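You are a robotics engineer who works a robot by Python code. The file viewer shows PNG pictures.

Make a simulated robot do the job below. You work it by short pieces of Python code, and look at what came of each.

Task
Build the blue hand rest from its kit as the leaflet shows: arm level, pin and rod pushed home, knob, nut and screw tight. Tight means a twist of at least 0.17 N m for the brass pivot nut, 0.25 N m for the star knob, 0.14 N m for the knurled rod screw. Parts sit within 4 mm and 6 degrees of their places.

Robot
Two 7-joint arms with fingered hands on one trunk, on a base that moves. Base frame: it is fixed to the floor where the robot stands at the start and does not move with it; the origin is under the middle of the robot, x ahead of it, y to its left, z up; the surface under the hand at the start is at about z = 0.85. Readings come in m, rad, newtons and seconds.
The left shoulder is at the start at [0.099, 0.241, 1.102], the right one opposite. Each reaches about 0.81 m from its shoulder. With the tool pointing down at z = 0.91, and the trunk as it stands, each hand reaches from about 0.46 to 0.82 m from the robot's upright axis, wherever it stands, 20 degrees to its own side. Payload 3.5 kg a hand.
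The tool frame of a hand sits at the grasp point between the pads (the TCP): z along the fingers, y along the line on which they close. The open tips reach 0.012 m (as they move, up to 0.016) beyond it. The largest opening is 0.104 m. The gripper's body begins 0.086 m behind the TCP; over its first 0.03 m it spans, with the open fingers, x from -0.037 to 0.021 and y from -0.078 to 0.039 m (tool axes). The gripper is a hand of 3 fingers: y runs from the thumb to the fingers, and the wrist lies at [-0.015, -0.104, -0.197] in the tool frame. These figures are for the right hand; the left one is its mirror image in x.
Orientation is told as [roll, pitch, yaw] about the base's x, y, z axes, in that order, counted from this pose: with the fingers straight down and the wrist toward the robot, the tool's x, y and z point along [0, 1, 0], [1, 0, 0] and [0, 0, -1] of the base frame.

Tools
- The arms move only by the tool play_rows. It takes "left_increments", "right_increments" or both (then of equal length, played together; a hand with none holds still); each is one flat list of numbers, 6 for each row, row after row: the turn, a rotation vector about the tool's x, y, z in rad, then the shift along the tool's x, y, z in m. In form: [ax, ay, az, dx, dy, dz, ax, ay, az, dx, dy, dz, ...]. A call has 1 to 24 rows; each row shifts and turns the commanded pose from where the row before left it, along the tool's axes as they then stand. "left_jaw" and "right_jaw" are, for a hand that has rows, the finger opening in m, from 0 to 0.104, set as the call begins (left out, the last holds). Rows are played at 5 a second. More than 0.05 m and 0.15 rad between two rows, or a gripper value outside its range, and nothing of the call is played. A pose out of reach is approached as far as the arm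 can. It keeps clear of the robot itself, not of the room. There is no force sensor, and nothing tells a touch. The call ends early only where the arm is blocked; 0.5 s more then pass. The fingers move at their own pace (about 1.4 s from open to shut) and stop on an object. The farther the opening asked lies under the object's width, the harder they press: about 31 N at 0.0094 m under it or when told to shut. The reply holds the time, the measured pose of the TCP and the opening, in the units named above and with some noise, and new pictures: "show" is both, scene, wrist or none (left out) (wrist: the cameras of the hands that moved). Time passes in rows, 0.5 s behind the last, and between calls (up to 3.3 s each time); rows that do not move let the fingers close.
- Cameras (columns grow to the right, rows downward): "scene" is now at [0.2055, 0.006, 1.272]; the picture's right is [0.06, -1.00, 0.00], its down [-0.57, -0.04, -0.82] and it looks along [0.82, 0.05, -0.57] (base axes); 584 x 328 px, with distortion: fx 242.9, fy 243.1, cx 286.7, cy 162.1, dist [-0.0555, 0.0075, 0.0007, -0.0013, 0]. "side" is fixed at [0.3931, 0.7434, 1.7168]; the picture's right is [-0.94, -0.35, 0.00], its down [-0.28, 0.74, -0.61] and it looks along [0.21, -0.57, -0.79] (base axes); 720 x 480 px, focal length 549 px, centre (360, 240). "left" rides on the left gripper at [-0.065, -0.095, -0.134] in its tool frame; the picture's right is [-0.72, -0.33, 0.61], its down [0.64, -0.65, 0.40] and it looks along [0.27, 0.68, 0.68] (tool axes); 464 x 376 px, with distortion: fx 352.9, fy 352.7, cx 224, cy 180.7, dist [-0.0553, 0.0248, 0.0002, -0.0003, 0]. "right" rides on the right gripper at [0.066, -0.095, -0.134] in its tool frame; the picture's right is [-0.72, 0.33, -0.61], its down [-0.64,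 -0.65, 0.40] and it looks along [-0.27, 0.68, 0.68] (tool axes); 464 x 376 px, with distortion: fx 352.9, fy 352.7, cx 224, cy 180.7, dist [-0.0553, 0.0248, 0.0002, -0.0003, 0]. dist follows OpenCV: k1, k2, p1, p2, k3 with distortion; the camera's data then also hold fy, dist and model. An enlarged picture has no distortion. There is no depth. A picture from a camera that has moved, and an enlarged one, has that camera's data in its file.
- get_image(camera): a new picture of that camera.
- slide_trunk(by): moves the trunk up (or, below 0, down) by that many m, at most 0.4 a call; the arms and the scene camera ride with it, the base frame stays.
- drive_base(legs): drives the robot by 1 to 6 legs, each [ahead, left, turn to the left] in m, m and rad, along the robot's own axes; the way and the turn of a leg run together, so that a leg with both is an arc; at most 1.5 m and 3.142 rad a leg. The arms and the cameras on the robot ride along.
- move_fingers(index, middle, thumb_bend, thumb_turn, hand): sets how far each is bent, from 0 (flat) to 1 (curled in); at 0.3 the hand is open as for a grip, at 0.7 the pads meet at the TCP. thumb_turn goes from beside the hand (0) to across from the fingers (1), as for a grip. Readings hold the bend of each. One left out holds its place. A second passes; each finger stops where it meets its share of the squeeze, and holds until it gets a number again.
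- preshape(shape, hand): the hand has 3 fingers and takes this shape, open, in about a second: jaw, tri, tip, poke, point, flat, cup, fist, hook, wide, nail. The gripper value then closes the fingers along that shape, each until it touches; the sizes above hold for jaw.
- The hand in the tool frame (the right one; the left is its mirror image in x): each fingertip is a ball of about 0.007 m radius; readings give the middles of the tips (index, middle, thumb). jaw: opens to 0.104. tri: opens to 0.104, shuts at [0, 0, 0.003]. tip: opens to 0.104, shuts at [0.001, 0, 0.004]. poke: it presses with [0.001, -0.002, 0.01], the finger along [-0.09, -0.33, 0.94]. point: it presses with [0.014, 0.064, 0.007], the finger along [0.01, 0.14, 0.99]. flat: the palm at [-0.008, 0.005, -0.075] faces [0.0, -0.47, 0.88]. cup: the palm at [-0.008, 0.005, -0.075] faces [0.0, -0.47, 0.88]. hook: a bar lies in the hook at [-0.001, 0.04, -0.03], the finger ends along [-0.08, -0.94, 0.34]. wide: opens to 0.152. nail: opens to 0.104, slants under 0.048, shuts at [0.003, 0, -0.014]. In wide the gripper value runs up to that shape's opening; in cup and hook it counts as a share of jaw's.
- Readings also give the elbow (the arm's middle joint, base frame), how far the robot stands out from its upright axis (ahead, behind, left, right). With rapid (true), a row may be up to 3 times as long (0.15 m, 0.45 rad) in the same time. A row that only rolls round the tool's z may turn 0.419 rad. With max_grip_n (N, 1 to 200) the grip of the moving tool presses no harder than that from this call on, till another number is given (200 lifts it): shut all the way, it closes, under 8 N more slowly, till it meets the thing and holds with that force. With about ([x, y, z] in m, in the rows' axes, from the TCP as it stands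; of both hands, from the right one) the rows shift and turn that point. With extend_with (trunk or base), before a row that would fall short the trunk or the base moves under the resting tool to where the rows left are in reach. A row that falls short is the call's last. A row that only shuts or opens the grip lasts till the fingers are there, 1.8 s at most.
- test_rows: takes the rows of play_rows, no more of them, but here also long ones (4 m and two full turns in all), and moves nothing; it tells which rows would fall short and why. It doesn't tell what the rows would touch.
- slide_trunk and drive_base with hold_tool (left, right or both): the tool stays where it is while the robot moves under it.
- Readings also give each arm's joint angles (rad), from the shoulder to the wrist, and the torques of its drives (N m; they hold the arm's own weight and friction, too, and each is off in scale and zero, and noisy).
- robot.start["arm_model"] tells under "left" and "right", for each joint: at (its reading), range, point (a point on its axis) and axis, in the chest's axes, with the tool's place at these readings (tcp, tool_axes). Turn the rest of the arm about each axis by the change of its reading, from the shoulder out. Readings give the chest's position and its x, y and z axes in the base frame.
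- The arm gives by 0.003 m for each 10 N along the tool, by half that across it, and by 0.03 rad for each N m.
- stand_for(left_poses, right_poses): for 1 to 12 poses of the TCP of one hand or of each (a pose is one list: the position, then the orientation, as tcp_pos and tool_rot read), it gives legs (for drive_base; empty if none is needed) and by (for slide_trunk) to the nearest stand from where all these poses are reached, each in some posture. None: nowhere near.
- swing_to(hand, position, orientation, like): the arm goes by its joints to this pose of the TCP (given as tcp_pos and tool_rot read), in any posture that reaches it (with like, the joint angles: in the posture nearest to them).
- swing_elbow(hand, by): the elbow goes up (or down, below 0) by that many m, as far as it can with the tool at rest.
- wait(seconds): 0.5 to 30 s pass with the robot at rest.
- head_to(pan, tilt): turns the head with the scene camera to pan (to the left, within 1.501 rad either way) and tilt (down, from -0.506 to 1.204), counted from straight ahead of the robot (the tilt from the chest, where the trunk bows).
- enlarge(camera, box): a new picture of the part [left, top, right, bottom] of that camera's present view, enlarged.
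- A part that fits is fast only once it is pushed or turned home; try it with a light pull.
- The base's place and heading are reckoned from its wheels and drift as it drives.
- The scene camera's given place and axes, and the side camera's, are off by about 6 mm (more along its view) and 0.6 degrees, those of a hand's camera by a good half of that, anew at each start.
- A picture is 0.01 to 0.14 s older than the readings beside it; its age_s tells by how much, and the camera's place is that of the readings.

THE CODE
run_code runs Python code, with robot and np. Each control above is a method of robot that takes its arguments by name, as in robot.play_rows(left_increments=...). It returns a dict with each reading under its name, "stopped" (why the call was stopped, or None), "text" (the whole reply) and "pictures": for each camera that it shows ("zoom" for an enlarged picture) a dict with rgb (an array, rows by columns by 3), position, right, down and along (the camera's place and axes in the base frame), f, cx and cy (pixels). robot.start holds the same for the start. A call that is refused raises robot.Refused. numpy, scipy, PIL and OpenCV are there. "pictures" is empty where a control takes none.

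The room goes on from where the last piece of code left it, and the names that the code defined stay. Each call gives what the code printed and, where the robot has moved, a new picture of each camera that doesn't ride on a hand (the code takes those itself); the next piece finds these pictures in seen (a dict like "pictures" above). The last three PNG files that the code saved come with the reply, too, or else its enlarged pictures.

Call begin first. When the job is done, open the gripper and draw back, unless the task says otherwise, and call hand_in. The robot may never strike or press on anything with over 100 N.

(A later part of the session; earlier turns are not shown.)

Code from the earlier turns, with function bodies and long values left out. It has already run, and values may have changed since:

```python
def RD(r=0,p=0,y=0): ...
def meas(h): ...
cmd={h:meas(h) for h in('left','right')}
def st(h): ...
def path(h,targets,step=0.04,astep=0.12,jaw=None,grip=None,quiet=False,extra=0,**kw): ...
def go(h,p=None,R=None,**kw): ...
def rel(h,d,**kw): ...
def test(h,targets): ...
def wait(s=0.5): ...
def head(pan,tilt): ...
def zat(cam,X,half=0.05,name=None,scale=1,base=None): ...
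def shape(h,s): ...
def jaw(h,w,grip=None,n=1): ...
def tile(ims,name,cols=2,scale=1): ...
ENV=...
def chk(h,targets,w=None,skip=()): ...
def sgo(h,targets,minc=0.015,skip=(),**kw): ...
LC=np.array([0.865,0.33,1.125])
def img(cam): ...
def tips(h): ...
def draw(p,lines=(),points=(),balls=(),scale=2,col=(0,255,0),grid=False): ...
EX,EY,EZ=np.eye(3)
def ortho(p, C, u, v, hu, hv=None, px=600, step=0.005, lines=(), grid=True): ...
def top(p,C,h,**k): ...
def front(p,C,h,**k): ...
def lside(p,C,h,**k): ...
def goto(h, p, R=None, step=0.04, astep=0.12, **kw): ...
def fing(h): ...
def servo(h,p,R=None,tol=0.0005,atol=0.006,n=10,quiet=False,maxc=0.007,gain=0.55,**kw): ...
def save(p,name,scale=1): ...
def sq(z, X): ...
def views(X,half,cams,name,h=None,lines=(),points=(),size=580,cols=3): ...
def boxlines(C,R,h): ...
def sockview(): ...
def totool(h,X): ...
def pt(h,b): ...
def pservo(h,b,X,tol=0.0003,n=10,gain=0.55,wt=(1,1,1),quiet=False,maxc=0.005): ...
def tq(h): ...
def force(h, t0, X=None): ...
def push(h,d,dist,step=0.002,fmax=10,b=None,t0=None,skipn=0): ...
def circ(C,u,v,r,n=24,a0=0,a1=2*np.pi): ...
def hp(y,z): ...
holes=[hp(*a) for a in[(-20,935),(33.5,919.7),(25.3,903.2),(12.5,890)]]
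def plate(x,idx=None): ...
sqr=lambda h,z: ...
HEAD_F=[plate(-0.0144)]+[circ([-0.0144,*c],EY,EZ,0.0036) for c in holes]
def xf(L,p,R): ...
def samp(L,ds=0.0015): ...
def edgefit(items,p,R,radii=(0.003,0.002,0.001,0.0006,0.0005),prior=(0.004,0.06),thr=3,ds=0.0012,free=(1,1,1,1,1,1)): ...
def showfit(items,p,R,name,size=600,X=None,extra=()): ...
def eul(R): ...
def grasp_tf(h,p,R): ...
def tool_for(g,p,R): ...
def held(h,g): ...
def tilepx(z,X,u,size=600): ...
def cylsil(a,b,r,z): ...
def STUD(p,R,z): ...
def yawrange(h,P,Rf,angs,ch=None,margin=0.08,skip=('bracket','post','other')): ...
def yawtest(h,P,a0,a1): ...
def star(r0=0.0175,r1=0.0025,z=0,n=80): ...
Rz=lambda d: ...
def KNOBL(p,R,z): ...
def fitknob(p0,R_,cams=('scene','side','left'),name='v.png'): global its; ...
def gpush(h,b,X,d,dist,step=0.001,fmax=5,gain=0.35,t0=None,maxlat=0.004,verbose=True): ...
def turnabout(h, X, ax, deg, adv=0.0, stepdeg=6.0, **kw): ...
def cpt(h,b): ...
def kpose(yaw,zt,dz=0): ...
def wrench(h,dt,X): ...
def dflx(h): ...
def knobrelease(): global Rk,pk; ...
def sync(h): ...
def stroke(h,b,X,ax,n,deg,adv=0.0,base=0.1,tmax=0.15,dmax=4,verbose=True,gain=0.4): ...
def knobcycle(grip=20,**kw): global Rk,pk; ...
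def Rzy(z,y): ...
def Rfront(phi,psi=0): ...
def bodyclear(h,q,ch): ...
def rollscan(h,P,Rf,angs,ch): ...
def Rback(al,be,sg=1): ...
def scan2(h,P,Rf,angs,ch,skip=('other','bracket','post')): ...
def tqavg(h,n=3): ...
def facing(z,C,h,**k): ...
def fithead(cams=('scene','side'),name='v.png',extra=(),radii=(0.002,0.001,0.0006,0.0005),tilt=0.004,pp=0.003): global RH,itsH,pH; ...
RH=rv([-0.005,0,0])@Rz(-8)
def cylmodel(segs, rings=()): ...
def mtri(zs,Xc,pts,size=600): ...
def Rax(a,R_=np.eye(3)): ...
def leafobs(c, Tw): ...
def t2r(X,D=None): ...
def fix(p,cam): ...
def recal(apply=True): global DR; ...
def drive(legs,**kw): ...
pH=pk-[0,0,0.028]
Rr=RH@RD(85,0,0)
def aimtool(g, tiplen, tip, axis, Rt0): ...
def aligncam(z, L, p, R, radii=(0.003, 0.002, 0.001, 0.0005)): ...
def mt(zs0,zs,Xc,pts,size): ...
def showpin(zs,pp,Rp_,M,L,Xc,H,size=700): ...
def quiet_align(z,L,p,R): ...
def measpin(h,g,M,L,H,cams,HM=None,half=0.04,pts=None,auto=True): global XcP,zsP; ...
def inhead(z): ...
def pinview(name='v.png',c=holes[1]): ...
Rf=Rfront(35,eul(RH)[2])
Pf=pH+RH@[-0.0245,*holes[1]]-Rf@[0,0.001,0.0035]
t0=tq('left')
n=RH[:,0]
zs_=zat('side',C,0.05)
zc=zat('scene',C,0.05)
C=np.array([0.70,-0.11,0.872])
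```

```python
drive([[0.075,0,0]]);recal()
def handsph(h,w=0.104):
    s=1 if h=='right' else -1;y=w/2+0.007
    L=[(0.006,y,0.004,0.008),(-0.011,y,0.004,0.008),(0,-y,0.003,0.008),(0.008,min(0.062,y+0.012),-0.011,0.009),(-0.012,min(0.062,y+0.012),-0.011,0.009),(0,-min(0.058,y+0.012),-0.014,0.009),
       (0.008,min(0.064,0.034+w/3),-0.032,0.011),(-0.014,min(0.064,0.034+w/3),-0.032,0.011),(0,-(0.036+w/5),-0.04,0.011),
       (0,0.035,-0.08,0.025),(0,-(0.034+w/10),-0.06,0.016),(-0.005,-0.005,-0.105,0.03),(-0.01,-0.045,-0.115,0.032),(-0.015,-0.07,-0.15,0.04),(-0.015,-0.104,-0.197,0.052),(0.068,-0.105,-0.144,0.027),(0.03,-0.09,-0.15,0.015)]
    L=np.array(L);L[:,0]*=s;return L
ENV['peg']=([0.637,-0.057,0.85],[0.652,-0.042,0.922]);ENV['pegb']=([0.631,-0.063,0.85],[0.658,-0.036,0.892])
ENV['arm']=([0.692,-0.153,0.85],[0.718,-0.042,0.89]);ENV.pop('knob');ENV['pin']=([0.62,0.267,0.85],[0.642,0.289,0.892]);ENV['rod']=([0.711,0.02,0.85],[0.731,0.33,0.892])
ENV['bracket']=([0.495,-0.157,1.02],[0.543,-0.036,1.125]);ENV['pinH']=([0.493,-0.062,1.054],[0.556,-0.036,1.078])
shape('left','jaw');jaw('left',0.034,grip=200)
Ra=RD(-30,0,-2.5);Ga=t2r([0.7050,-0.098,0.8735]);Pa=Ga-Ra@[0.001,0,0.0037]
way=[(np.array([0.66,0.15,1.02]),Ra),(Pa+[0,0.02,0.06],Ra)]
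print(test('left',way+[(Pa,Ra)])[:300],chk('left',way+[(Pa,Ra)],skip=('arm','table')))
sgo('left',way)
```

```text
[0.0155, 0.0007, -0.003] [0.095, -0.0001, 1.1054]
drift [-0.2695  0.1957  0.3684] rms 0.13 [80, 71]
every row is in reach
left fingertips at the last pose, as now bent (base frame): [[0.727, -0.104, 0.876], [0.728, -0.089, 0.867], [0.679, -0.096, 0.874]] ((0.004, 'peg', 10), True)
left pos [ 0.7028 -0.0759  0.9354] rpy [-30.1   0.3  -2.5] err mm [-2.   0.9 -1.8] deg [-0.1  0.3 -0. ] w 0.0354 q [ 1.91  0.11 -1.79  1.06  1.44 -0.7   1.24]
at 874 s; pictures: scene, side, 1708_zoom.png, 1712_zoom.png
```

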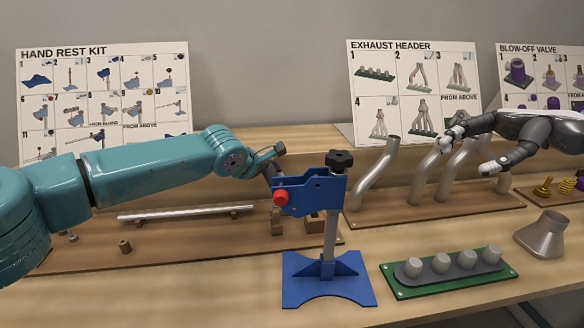

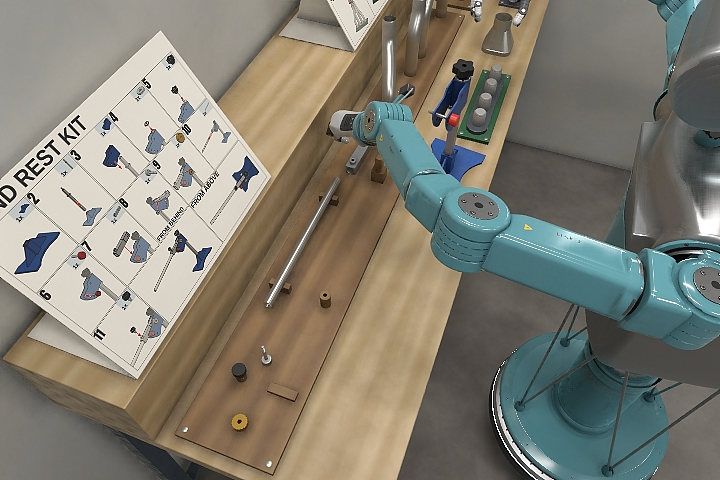

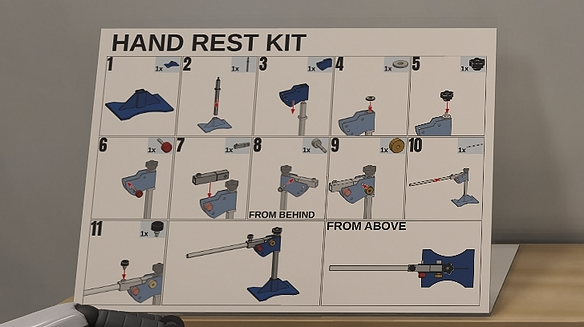

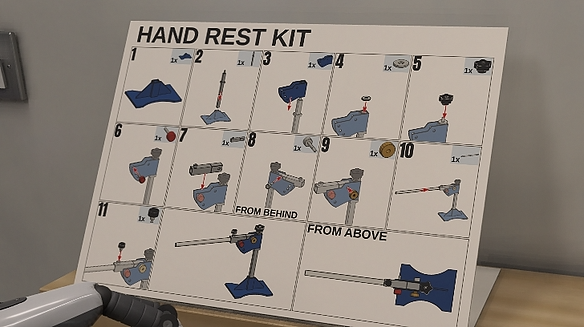

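```python
Ga=t2r([0.7050,-0.101,0.8738]);Pa=Ga-Ra@[0.001,0,0.0037]
go('left',Pa+[0,0,0.045],Ra,step=0.01,quiet=True);servo('left',Pa+[0,0,0.045],Ra,n=3)
t0=gpush('left',np.zeros(3),Pa,[0,0,-1],0.045,step=0.005,fmax=5,gain=0.5)
servo('left',Pa,Ra,n=3,tol=0.0008)
Z=views(Ga+[0,0,0.01],0.055,['scene','side','left'],'v.png','left')
```

```text
left at [ 0.7055 -0.0987  0.9226] off mm [0.73 1.05 0.1 ] deg [-0.04 -0.29  0.15] cmd off [1.  0.1 0.9] n 2
5.0 rel [-0.2 -0.2 39.6] lag [-0.8  0.1 -1.3] F [-1.3  1.   0.9]
10.0 rel [-0.2 -0.6 34.8] lag [-0.9 -0.4 -1.1] F [-1.7  1.1  0.8]
15.0 rel [-0.8  0.8 28.8] lag [-1.6  0.7 -2.1] F [-1.3  0.9  0.6]
20.0 rel [ 0.5 -0.3 24.4] lag [-0.7 -0.  -1.5] F [ 0.2  0.3 -0.3]
25.0 rel [ 0.7  1.5 20.5] lag [-0.2  1.6 -0.4] F [-1.   1.   0.6]
30.0 rel [-1.8 -0.  14.2] lag [-2.3  0.8 -1.7] F [-0.8  0.9  0.5]
35.0 rel [ 1.  -0.5 10.7] lag [-0.4  0.3 -0.2] F [-1.1  1.1  0.8]
40.0 rel [-0.4  0.2  5.5] lag [-1.3  0.7 -0.4] F [-1.1  1.   0.9]
45.0 rel [-0.5 -0.5 -0.8] lag [-1.6  0.1 -1.7] F [-0.1  0.7  1.6]
left at [ 0.7044 -0.0991  0.8786] off mm [-0.37  0.65  1.1 ] deg [-0.02  0.06 -0.42] cmd off [ 2.  -0.   0.9] n 2
at 885 s; pictures: scene, side, v.png
```

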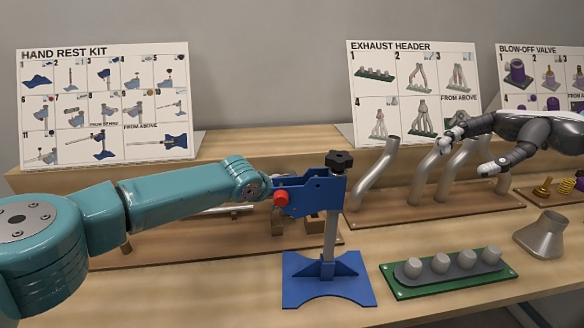

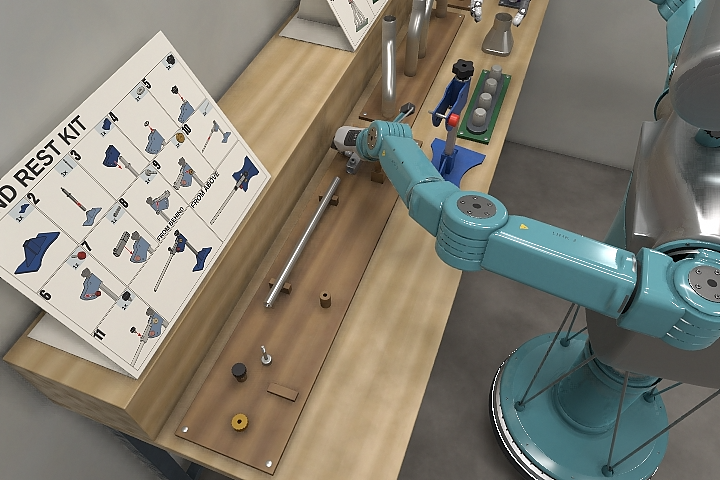

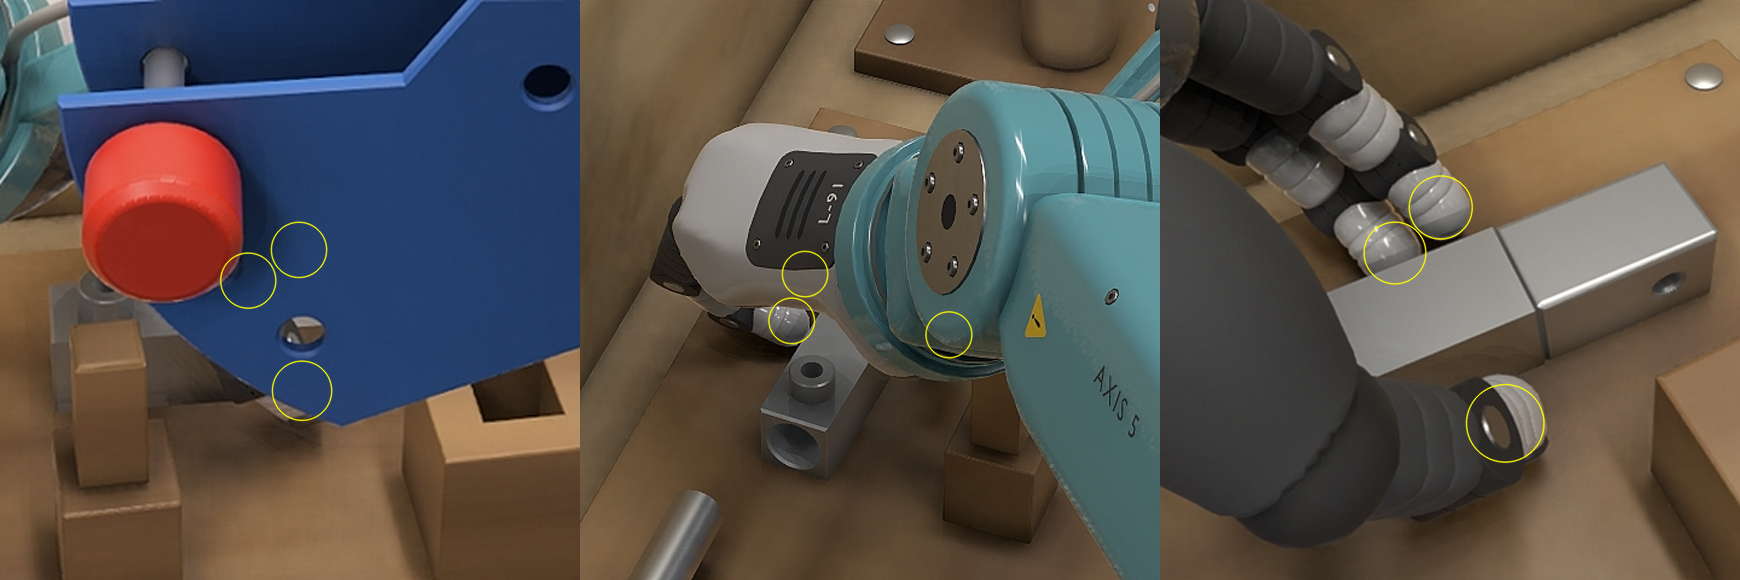

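```python
rel('left',[0,0,-0.0012],quiet=True);t0=tq('left')
jaw('left',0.0,grip=200);wait(0.7);fing('left')
z0=meas('left')[0][2]
rel('left',[0,0,0.012],step=0.004);print(force('left',t0).round(1));fing('left')
rel('left',[0,0,0.065],step=0.012);fing('left')
ARM0=np.array([0.635,0.11,0])
path('left',[(np.array([0.70,0.02,0.96]),Ra),(np.array([0.635,0.10,0.96]),Ra),(np.array([0.635,0.10,z0+0.012]),Ra)],step=0.015)
head(0.2,0.6);wait(0.5)
Z=views(meas('left')[0],0.06,['scene','side','left'],'v.png');fing('left')
```

```text
left w 0.0153 tips [ -4.2  14.2   3.7  11.   15.6   3.6   1.  -15.7   1.7] bend [0.65, 0.65, 0.62, 1.0]
left pos [ 0.7052 -0.0995  0.8879] rpy [-29.9   0.2  -3. ] err mm [-1.6  0.3 -1.3] deg [-0.   0.3 -0.1] w 0.0137 q [ 1.81  0.01 -1.81  0.94  1.39 -0.63  1.24]
[ 1.1 -1.  -6.9]
left w 0.0137 tips [ -4.9  13.1   3.8  12.6  15.4   4.    0.8 -18.    2.4] bend [0.65, 0.64, 0.62, 1.0]
left pos [ 0.705  -0.0995  0.9521] rpy [-30.1   0.2  -2.9] err mm [-1.8  0.3 -2.1] deg [-0.2  0.4 -0.1] w 0.0135 q [ 1.91  0.03 -1.76  0.96  1.47 -0.73  1.19]
left w 0.0135 tips [ -3.9  13.6   3.8  12.4  14.    4.4   0.  -17.    3.2] bend [0.65, 0.65, 0.62, 1.0]
left pos [0.6335 0.1005 0.8879] rpy [-30.    0.2  -2.3] err mm [-1.5  0.5 -1. ] deg [0.  0.2 0.2] w 0.0134 q [ 1.9   0.73 -1.87  1.72  1.18 -0.6   1.37]
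left w 0.0129 tips [ -6.4  13.1   3.7  11.7  15.    5.    2.8 -16.3   2.5] bend [0.66, 0.64, 0.62, 1.0]
at 897 s; pictures: scene, side, v.png
```

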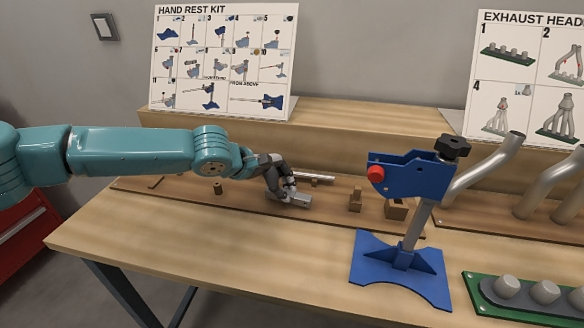

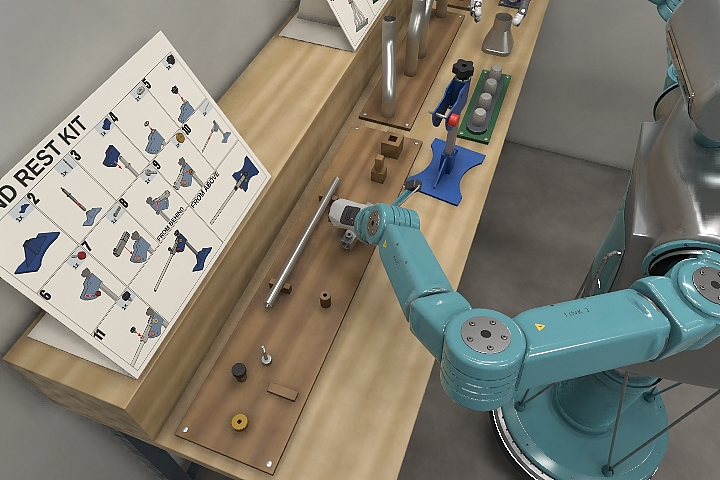

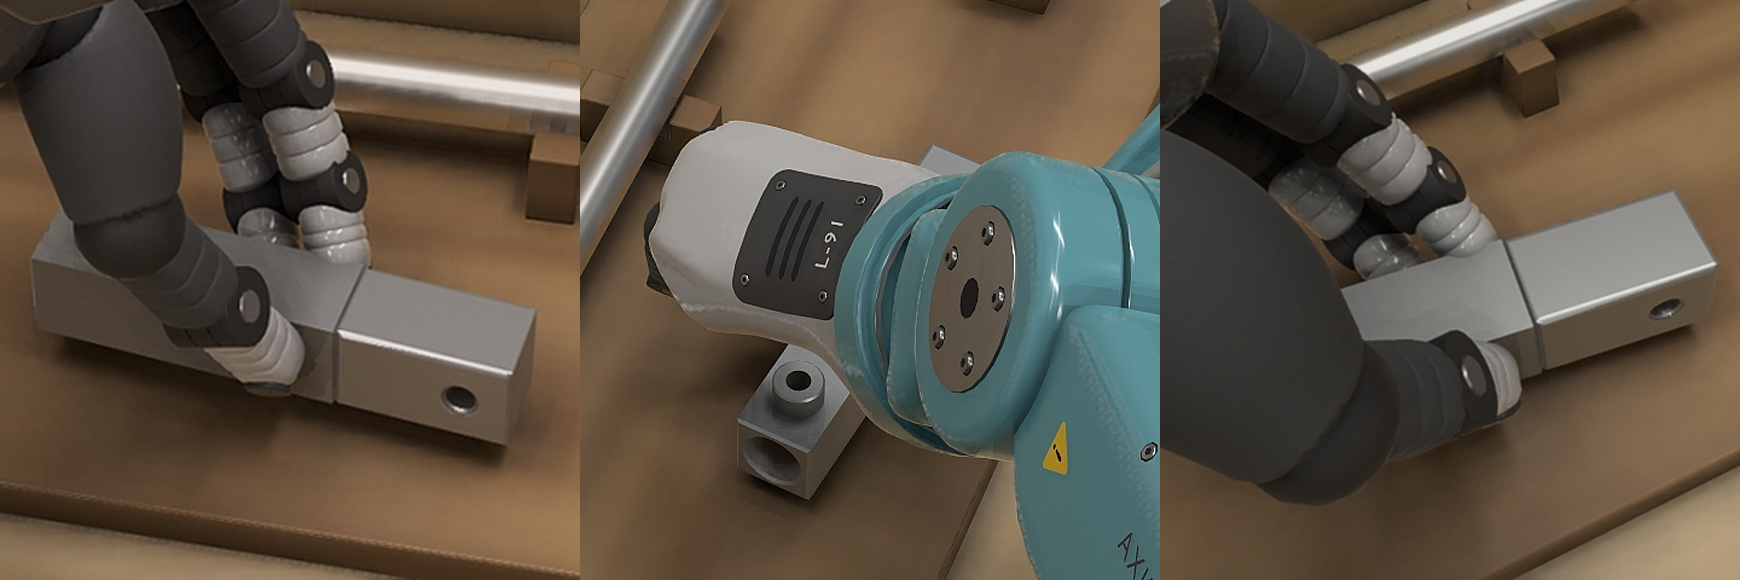

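```python
push('left',[0,0,-1],0.016,0.002,fmax=4.5)
jaw('left',0.04);wait(0.7);sync('left')
rel('left',[0,0.06,0.08],step=0.015,quiet=True);wait(0.5)
C=np.array([0.634,0.103,0.8823])
zs_=zat('side',C,0.05);zc=zat('scene',C,0.05);zl=zat('left',C,0.06)
C2=np.array([0.6225,0.103,0.872])
tile([top(zl,C,0.07,hv=0.02,px=1400),top(zc,C,0.07,hv=0.02,px=1400),front(zc,C2,0.07,hv=0.02,px=1400)],'v.png',1)
```

```text
2.0 [632.2  99.2 890. ] lag [-2.8 -0.8  3.1] F [-0.3 -1.1  5.7]
force limit
at 902 s; pictures: scene, side, v.png
```

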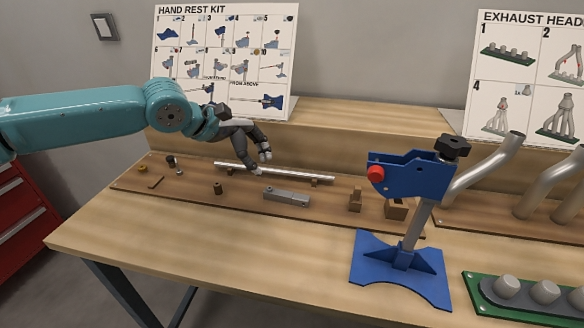

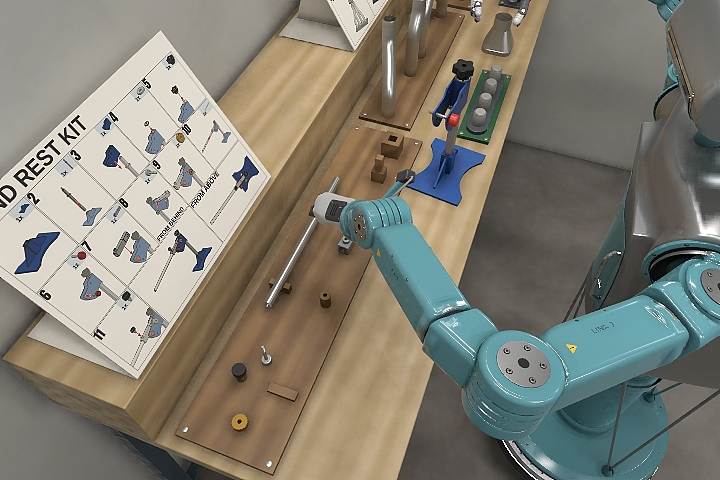

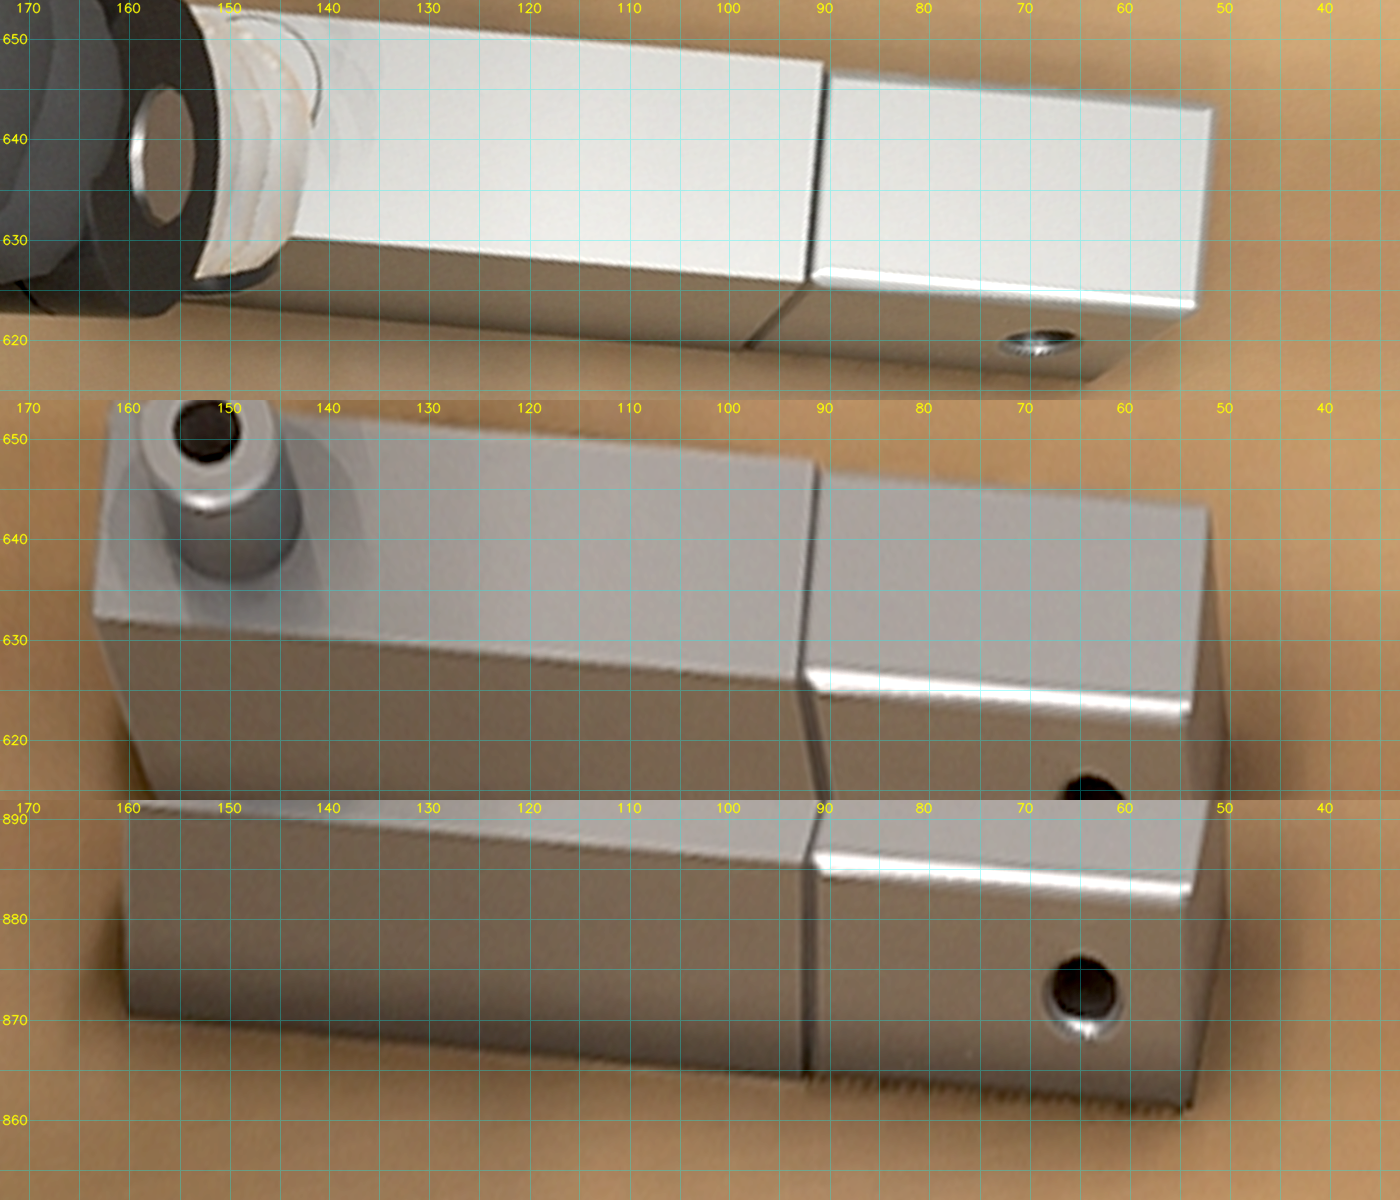

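```python
hw=0.011
ARM_TOP=[np.array([[hw,0.028,hw],[hw,0.099,hw],[-hw,0.099,hw],[-hw,0.028,hw],[hw,0.028,hw]]),np.array([[hw-0.0005,0.027,hw-0.0003],[hw-0.0005,-0.0108,hw-0.0003],[-hw+0.0005,-0.0108,hw-0.0003]])]
ARM_FR=[np.array([[-hw,0.099,hw],[-hw,0.099,-hw],[-hw,0.028,-hw],[-hw,0.028,hw]]),np.array([[-hw,0.027,-hw+0.0005],[-hw,-0.0105,-hw+0.0005],[-hw,-0.0105,hw-0.001]]),circ([-hw,0,0],EY,EZ,0.004)]
ARML=ARM_TOP+ARM_FR
pA,RA=np.array([0.6345,0.0638,0.8713]),Rz(-5)
its=[(zc,ARML),(zl,ARML)]
pA,RA,q=edgefit(its,pA,RA,radii=(0.002,0.001,0.0005),prior=(0.002,np.array([0.002,0.002,0.05])));print(pA,eul(RA),q)
showfit(its,pA,RA,'w.png',X=pA+RA@[0,0.03,0],size=700)
ENV['arm']=([0.62,0.05,0.85],[0.657,0.165,0.891])
def armgrasp(roll=-20,y=0.080,z=0.0012):
    Ra=RA@RD(roll,0,0);return pA+RA@[0,y,z]-Ra@[0.0,0,0.0037],Ra
Pa,Ra=armgrasp()
jaw('left',0.036)
go('left',Pa+[0,0,0.04],Ra,step=0.015,quiet=True);servo('left',Pa+[0,0,0.04],Ra,n=2,quiet=True);rel('left',[0,0,-0.039],step=0.008,quiet=True);servo('left',Pa,Ra,n=4)
jaw('left',0.0);wait(0.7);fing('left')
gA=grasp_tf('left',pA,RA)
rel('left',[0,0,0.02],step=0.005);
def fitarm(cams=('scene','left'),name='v.png',radii=(0.005,0.003,0.002,0.001,0.0005),g=None,L=None,align=False,size=700):
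    p0,R_=held('left',g or gA);Xc=p0+R_@[0,0.035,0]
    zs=[zat(c,Xc,0.05) for c in cams]
    if align: zs=[aligncam(z,HEAD_F,pH,RH) if z['cam'] in('left','right') else z for z in zs]
    its=[(z,L or ARML) for z in zs]
    p,R,q=edgefit(its,p0,R_,radii=radii,prior=(0.004,0.08));print('arm',p,eul(R),q)
    if name: showfit(its,p,R,name,X=Xc,size=size)
    return p,R
for k in range(3):
    wait(4);p_,R_=fitarm();gA=grasp_tf('left',p_,R_);fing('left')
```

```text
[0.6341 0.0639 0.8713] [ 0.17  0.06 -5.17] (667, 0.01)
left at [0.6419 0.1452 0.8755] off mm [ 0.44  0.38 -0.71] deg [-0.16  0.01 -0.1 ] cmd off [ 0.5 -1.3 -0.6] n 3
left w 0.0141 tips [ -9.4  12.4   3.9  11.9  13.2   4.    0.  -17.4   2.7] bend [0.67, 0.66, 0.61, 1.0]
left pos [0.6428 0.1448 0.8949] rpy [-19.8   0.1  -5.3] err mm [ 0.9  1.3 -0.7] deg [ 0.2  0.  -0.2] w 0.0129 q [ 1.98  0.76 -1.9   1.67  1.31 -0.7   1.11]
arm [0.6402 0.0646 0.8866] [ 0.61 13.04 -3.31] (179, 0.33)
left w 0.0135 tips [ -4.4  12.2   3.7  10.1  13.5   3.8   4.1 -18.5   2.8] bend [0.67, 0.66, 0.62, 1.0]
arm [0.6457 0.064  0.8849] [-0.74 27.41  0.43] (220, 0.29)
left w 0.0129 tips [ -3.9  12.6   3.8  12.3  11.6   3.4   0.8 -18.1   3.2] bend [0.66, 0.67, 0.62, 1.0]
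arm [0.6475 0.0642 0.8828] [ 0.09 31.06  0.83] (231, 0.3)
left w 0.0129 tips [ -3.9  12.6   3.8  12.3  11.6   3.4   0.8 -17.9   3.3] bend [0.66, 0.67, 0.62, 1.0]
at 924 s; pictures: scene, side, w.png, v.png
```

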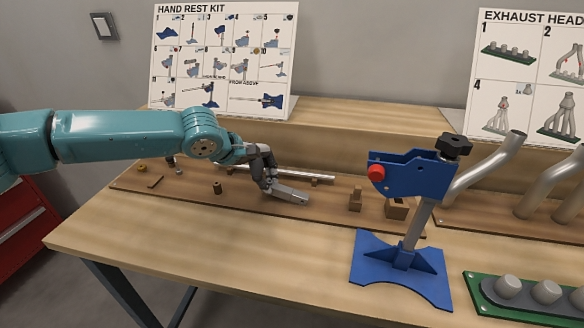

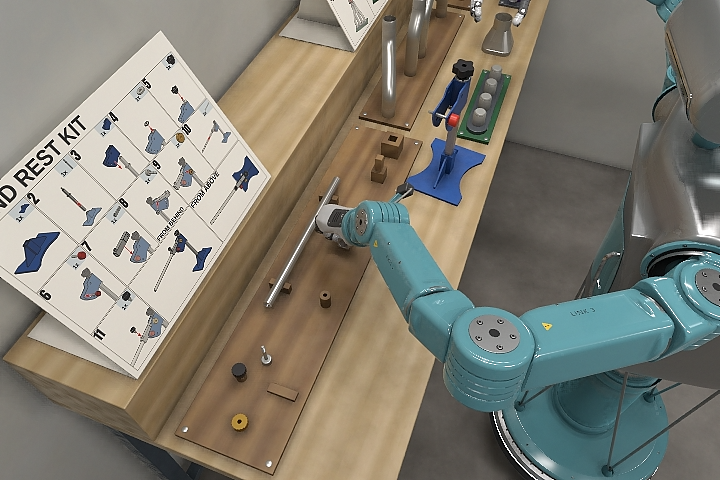

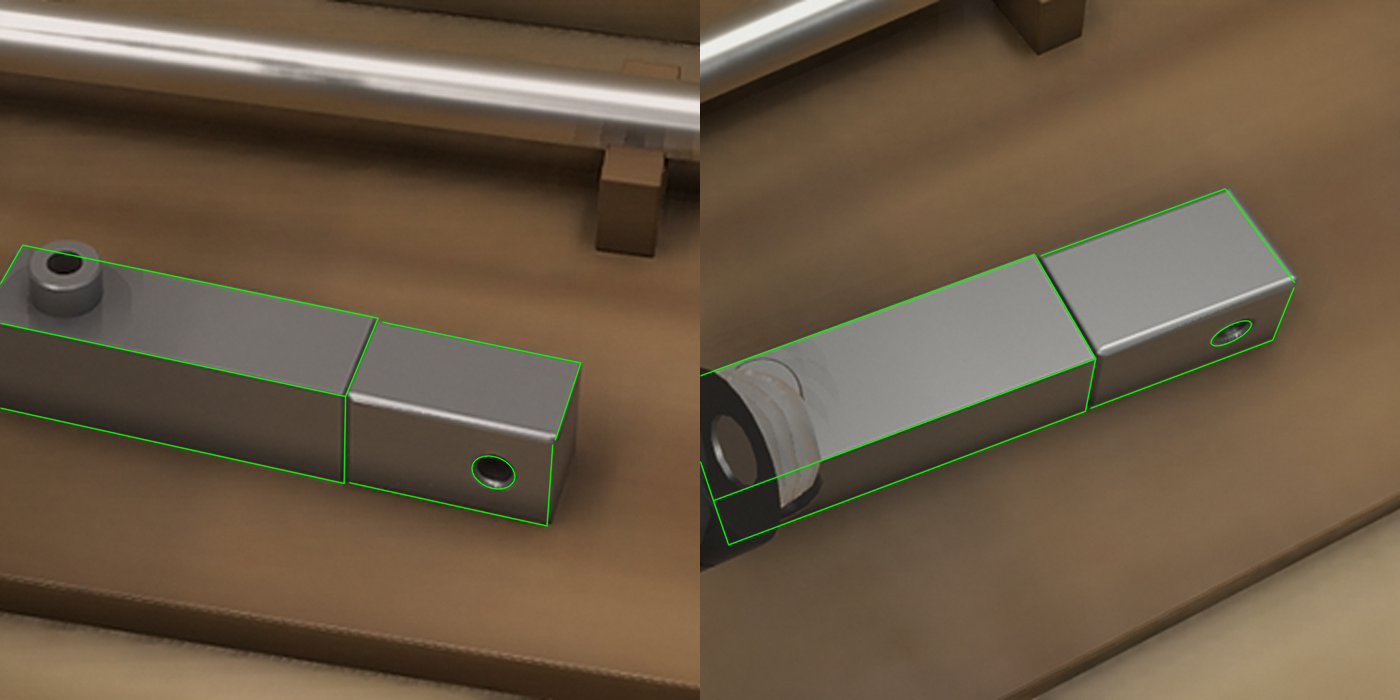

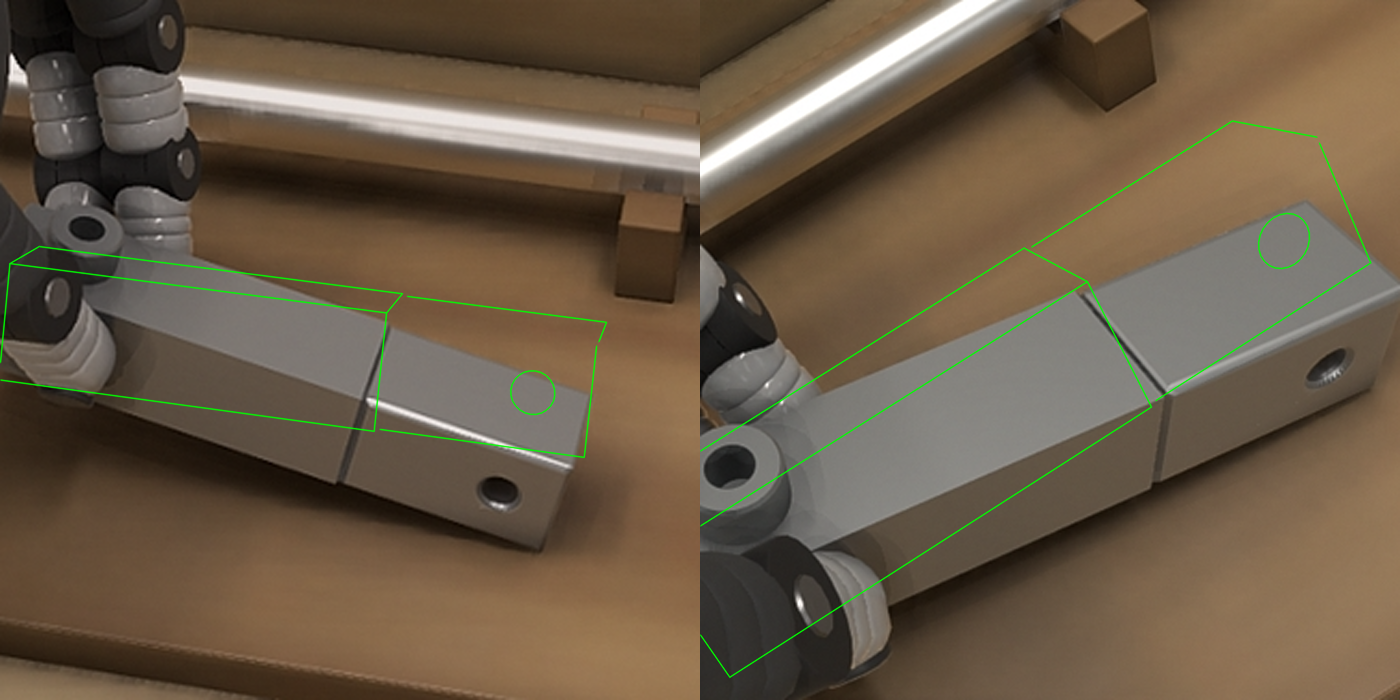

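```python
import inspect
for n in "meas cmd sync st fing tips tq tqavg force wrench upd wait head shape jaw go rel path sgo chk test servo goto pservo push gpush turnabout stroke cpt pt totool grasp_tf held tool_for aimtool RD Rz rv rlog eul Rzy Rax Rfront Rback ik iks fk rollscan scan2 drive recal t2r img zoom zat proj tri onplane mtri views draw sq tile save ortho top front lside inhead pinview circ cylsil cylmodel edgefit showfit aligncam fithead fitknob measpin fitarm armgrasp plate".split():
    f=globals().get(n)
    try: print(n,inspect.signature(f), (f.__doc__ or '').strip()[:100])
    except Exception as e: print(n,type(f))
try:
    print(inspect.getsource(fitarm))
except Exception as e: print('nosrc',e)
print(ENV)
print(pH,eul(RH) if callable(eul) else None)
st()
```

```text
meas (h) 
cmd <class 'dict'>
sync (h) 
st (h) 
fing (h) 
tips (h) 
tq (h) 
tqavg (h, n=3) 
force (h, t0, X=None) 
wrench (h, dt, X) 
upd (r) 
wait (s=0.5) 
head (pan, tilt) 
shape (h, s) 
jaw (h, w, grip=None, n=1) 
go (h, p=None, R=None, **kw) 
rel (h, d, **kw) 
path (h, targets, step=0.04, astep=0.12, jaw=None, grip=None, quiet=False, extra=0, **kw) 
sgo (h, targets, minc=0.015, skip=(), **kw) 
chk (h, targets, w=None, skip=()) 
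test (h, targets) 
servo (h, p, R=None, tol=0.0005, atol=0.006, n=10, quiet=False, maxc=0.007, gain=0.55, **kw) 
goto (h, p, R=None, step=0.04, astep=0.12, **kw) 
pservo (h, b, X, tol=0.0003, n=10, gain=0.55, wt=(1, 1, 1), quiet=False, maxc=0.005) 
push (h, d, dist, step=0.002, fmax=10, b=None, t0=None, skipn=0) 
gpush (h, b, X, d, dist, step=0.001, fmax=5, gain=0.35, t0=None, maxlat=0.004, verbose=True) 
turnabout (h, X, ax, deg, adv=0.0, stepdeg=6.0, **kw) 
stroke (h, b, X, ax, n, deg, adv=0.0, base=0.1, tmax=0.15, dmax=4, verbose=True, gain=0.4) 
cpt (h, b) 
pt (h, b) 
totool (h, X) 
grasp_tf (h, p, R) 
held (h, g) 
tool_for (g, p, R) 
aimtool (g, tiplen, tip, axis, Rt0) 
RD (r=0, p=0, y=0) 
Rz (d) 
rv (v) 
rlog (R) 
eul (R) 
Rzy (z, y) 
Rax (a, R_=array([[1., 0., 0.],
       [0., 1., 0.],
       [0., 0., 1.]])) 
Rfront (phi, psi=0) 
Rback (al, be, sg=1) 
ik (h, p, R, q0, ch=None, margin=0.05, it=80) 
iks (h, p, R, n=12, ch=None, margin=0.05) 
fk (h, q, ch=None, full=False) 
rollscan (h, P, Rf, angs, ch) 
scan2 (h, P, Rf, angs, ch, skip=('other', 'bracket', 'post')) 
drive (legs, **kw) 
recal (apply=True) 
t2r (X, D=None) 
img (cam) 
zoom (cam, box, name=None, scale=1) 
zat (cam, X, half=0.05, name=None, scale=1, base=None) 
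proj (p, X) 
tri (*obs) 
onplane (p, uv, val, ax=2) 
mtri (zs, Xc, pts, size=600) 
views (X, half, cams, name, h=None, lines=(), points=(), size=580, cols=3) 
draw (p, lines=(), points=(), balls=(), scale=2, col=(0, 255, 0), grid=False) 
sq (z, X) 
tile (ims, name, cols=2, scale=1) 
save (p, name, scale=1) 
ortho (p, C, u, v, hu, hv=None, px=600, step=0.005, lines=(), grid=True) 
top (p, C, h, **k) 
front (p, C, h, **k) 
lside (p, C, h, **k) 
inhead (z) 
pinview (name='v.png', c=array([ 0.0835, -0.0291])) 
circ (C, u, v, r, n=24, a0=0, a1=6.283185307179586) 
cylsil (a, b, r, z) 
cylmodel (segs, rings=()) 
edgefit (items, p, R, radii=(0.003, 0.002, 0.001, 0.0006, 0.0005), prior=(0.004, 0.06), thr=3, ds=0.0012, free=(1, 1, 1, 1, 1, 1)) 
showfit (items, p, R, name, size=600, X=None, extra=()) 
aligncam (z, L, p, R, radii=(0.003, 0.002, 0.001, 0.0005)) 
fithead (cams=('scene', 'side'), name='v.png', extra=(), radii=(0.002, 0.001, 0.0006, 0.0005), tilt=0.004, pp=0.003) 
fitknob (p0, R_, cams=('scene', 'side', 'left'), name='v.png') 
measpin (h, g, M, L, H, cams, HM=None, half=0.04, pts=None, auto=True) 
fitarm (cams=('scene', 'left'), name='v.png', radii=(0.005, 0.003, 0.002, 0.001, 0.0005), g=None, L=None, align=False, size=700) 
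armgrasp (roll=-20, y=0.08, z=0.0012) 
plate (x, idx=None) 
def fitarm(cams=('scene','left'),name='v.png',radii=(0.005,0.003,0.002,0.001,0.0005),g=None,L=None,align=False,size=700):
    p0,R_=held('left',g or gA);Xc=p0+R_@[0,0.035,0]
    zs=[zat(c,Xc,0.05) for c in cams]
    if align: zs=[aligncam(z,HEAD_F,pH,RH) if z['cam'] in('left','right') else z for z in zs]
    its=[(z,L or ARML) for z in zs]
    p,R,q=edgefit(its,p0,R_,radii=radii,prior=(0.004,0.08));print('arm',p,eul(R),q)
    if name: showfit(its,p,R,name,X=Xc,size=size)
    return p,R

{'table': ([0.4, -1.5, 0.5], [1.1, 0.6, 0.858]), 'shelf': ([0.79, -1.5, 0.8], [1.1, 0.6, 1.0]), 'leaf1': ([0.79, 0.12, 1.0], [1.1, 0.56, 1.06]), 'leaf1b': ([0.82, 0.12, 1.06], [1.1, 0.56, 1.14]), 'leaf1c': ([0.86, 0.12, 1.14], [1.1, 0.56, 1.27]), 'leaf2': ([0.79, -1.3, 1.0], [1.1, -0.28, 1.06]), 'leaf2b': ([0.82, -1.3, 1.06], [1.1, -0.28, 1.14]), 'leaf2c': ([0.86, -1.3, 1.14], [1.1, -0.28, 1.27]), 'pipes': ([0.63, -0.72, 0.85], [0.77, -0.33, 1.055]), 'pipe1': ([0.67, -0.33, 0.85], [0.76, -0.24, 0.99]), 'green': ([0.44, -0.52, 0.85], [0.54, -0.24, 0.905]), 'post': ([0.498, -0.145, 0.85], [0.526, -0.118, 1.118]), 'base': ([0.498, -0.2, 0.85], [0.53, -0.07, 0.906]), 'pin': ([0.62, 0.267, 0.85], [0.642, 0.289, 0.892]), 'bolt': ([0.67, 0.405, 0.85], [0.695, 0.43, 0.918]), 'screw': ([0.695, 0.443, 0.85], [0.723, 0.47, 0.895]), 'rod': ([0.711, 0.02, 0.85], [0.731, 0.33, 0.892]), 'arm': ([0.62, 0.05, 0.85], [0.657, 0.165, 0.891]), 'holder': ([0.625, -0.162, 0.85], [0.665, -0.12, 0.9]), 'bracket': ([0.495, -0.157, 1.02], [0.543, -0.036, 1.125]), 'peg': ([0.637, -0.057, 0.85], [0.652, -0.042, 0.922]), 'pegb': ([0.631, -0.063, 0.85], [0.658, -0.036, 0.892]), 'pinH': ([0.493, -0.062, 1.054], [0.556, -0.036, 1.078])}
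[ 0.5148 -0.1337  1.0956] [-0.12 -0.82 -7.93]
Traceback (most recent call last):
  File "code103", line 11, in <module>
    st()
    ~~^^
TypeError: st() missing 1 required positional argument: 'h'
at 924 s; pictures: none, as the robot has not moved
```

```python
np.set_printoptions(precision=4,suppress=True)
print(len(ARML),[np.array(l).shape for l in ARML])
for l in ARM_TOP: print(np.array(l)[:6])
for l in ARM_FR: print(np.array(l)[:6])
print(plate(0.0))
print(holes)
st('left');st('right')
```

```text
5 [(5, 3), (3, 3), (4, 3), (3, 3), (25, 3)]
[[ 0.011  0.028  0.011]
 [ 0.011  0.099  0.011]
 [-0.011  0.099  0.011]
 [-0.011  0.028  0.011]
 [ 0.011  0.028  0.011]]
[[ 0.0105  0.027   0.0107]
 [ 0.0105 -0.0108  0.0107]
 [-0.0105 -0.0108  0.0107]]
[[-0.011  0.099  0.011]
 [-0.011  0.099 -0.011]
 [-0.011  0.028 -0.011]
 [-0.011  0.028  0.011]]
[[-0.011   0.027  -0.0105]
 [-0.011  -0.0105 -0.0105]
 [-0.011  -0.0105  0.01  ]]
[[-0.011   0.004   0.    ]
 [-0.011   0.0039  0.001 ]
 [-0.011   0.0035  0.002 ]
 [-0.011   0.0028  0.0028]
 [-0.011   0.002   0.0035]
 [-0.011   0.001   0.0039]]
[[ 0.      0.0973 -0.0176]
 [ 0.      0.0493 -0.0144]
 [ 0.      0.0395 -0.0003]
 [ 0.     -0.0115 -0.0004]
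 [ 0.     -0.0117 -0.059 ]
 [ 0.      0.0165 -0.0593]
 [ 0.      0.0563 -0.0758]]
[array([ 0.0298, -0.0148]), array([ 0.0835, -0.0291]), array([ 0.0756, -0.0458]), array([ 0.063 , -0.0592])]
left pos [0.6427 0.1454 0.8965] rpy [-19.8   0.1  -5.3] err mm [0.8 1.9 0.9] deg [ 0.2  0.  -0.2] w 0.0129 q [ 1.98  0.76 -1.9   1.67  1.31 -0.7   1.11]
right pos [ 0.4946 -0.322   1.1207] rpy [60.  -0.1  0.1] err mm [ 0.2  0.1 -0.1] deg [0. 0. 0.] w 0.0611 q [ 1.6   1.61 -1.01  1.87  2.36 -0.94  0.54]
at 924 s; pictures: none, as the robot has not moved
```

```python
print(pA,eul(RA))
Z=views(pA+[0,0.04,0.015],0.09,('scene','side','left'),'v.png')
a=img('scene');b=img('side');tile([a,b],'w.png',2)
z=zat('scene',t2r(LC),0.16);save(z,'l.png',2)
```

```text
[0.6341 0.0639 0.8713] [ 0.17  0.06 -5.17]
at 924 s; pictures: v.png, w.png, l.png
```

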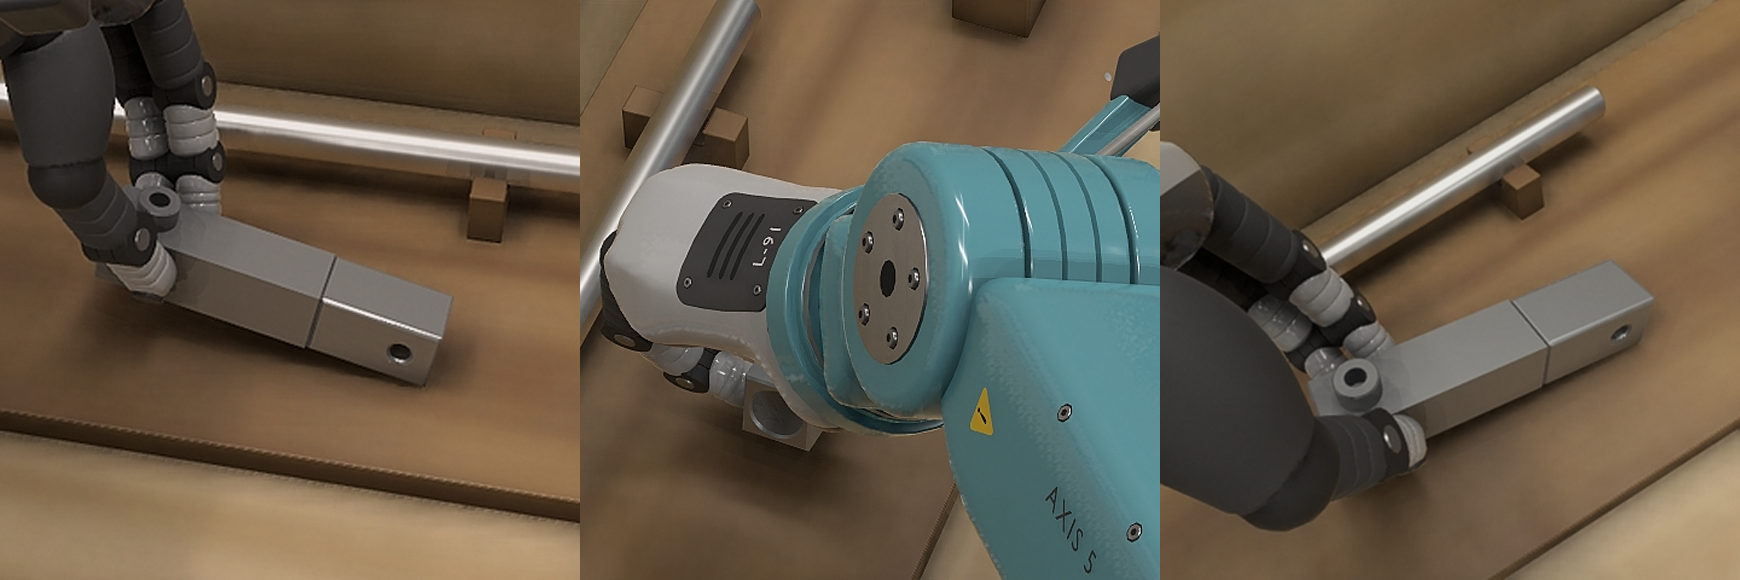

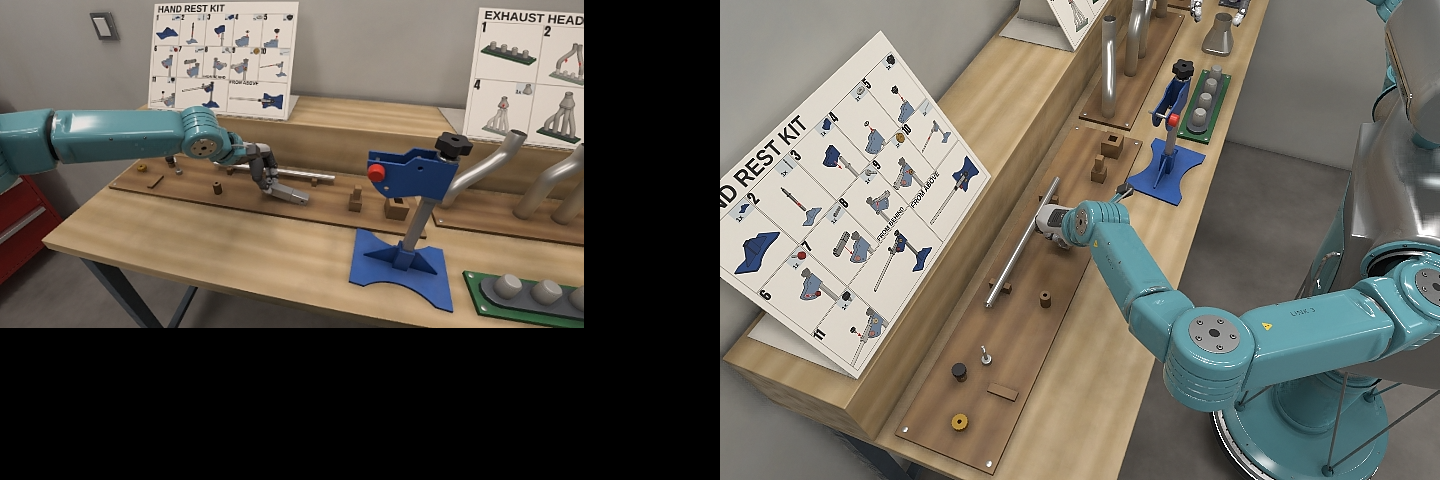

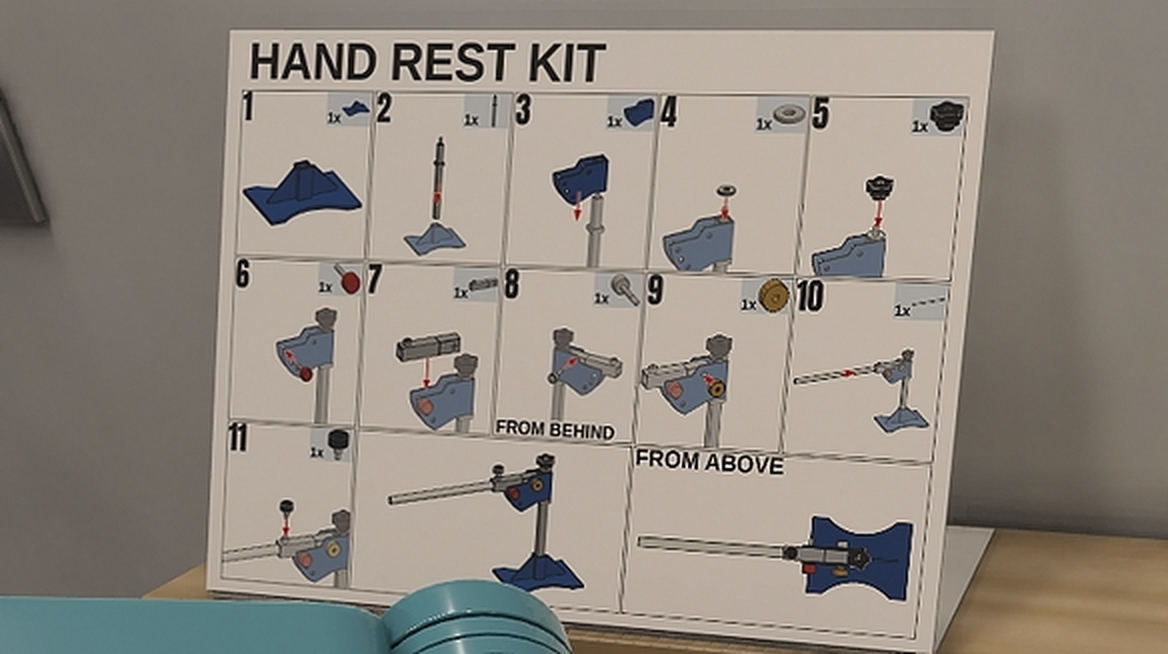

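```python
p0,R0=armgrasp(-20,0.080,0.0012);print(p0,meas('left')[0])
t0=tq('left')
push('left',[0,0,-1],0.018,step=0.003,fmax=40)
Z=views(pA+[0,0.04,0.0],0.08,('scene','left'),'v.png',lines=xf(ARML,pA,RA),size=800)
```

```text
[0.6415 0.1448 0.8762] [0.6427 0.1454 0.8965]
3.0 [642.5 145.  893.5] lag [0.6 1.5 0.9] F [-0.6  0.8  0.8]
6.0 [643.8 145.6 889.3] lag [ 1.9  2.1 -0.3] F [ 1.1 -0.7 -0.4]
9.0 [644.2 144.6 888.1] lag [2.3 1.1 1.5] F [0.1 0.6 1.1]
12.0 [642.5 144.6 885.4] lag [0.6 1.1 1.8] F [-0.7  0.7  2.1]
15.0 [643.3 144.7 881.5] lag [1.4 1.2 0.9] F [-0.9  0.9  2.4]
18.0 [642.4 144.6 878.2] lag [0.5 1.1 0.6] F [0.5 0.3 2.1]
at 927 s; pictures: scene, side, v.png
```

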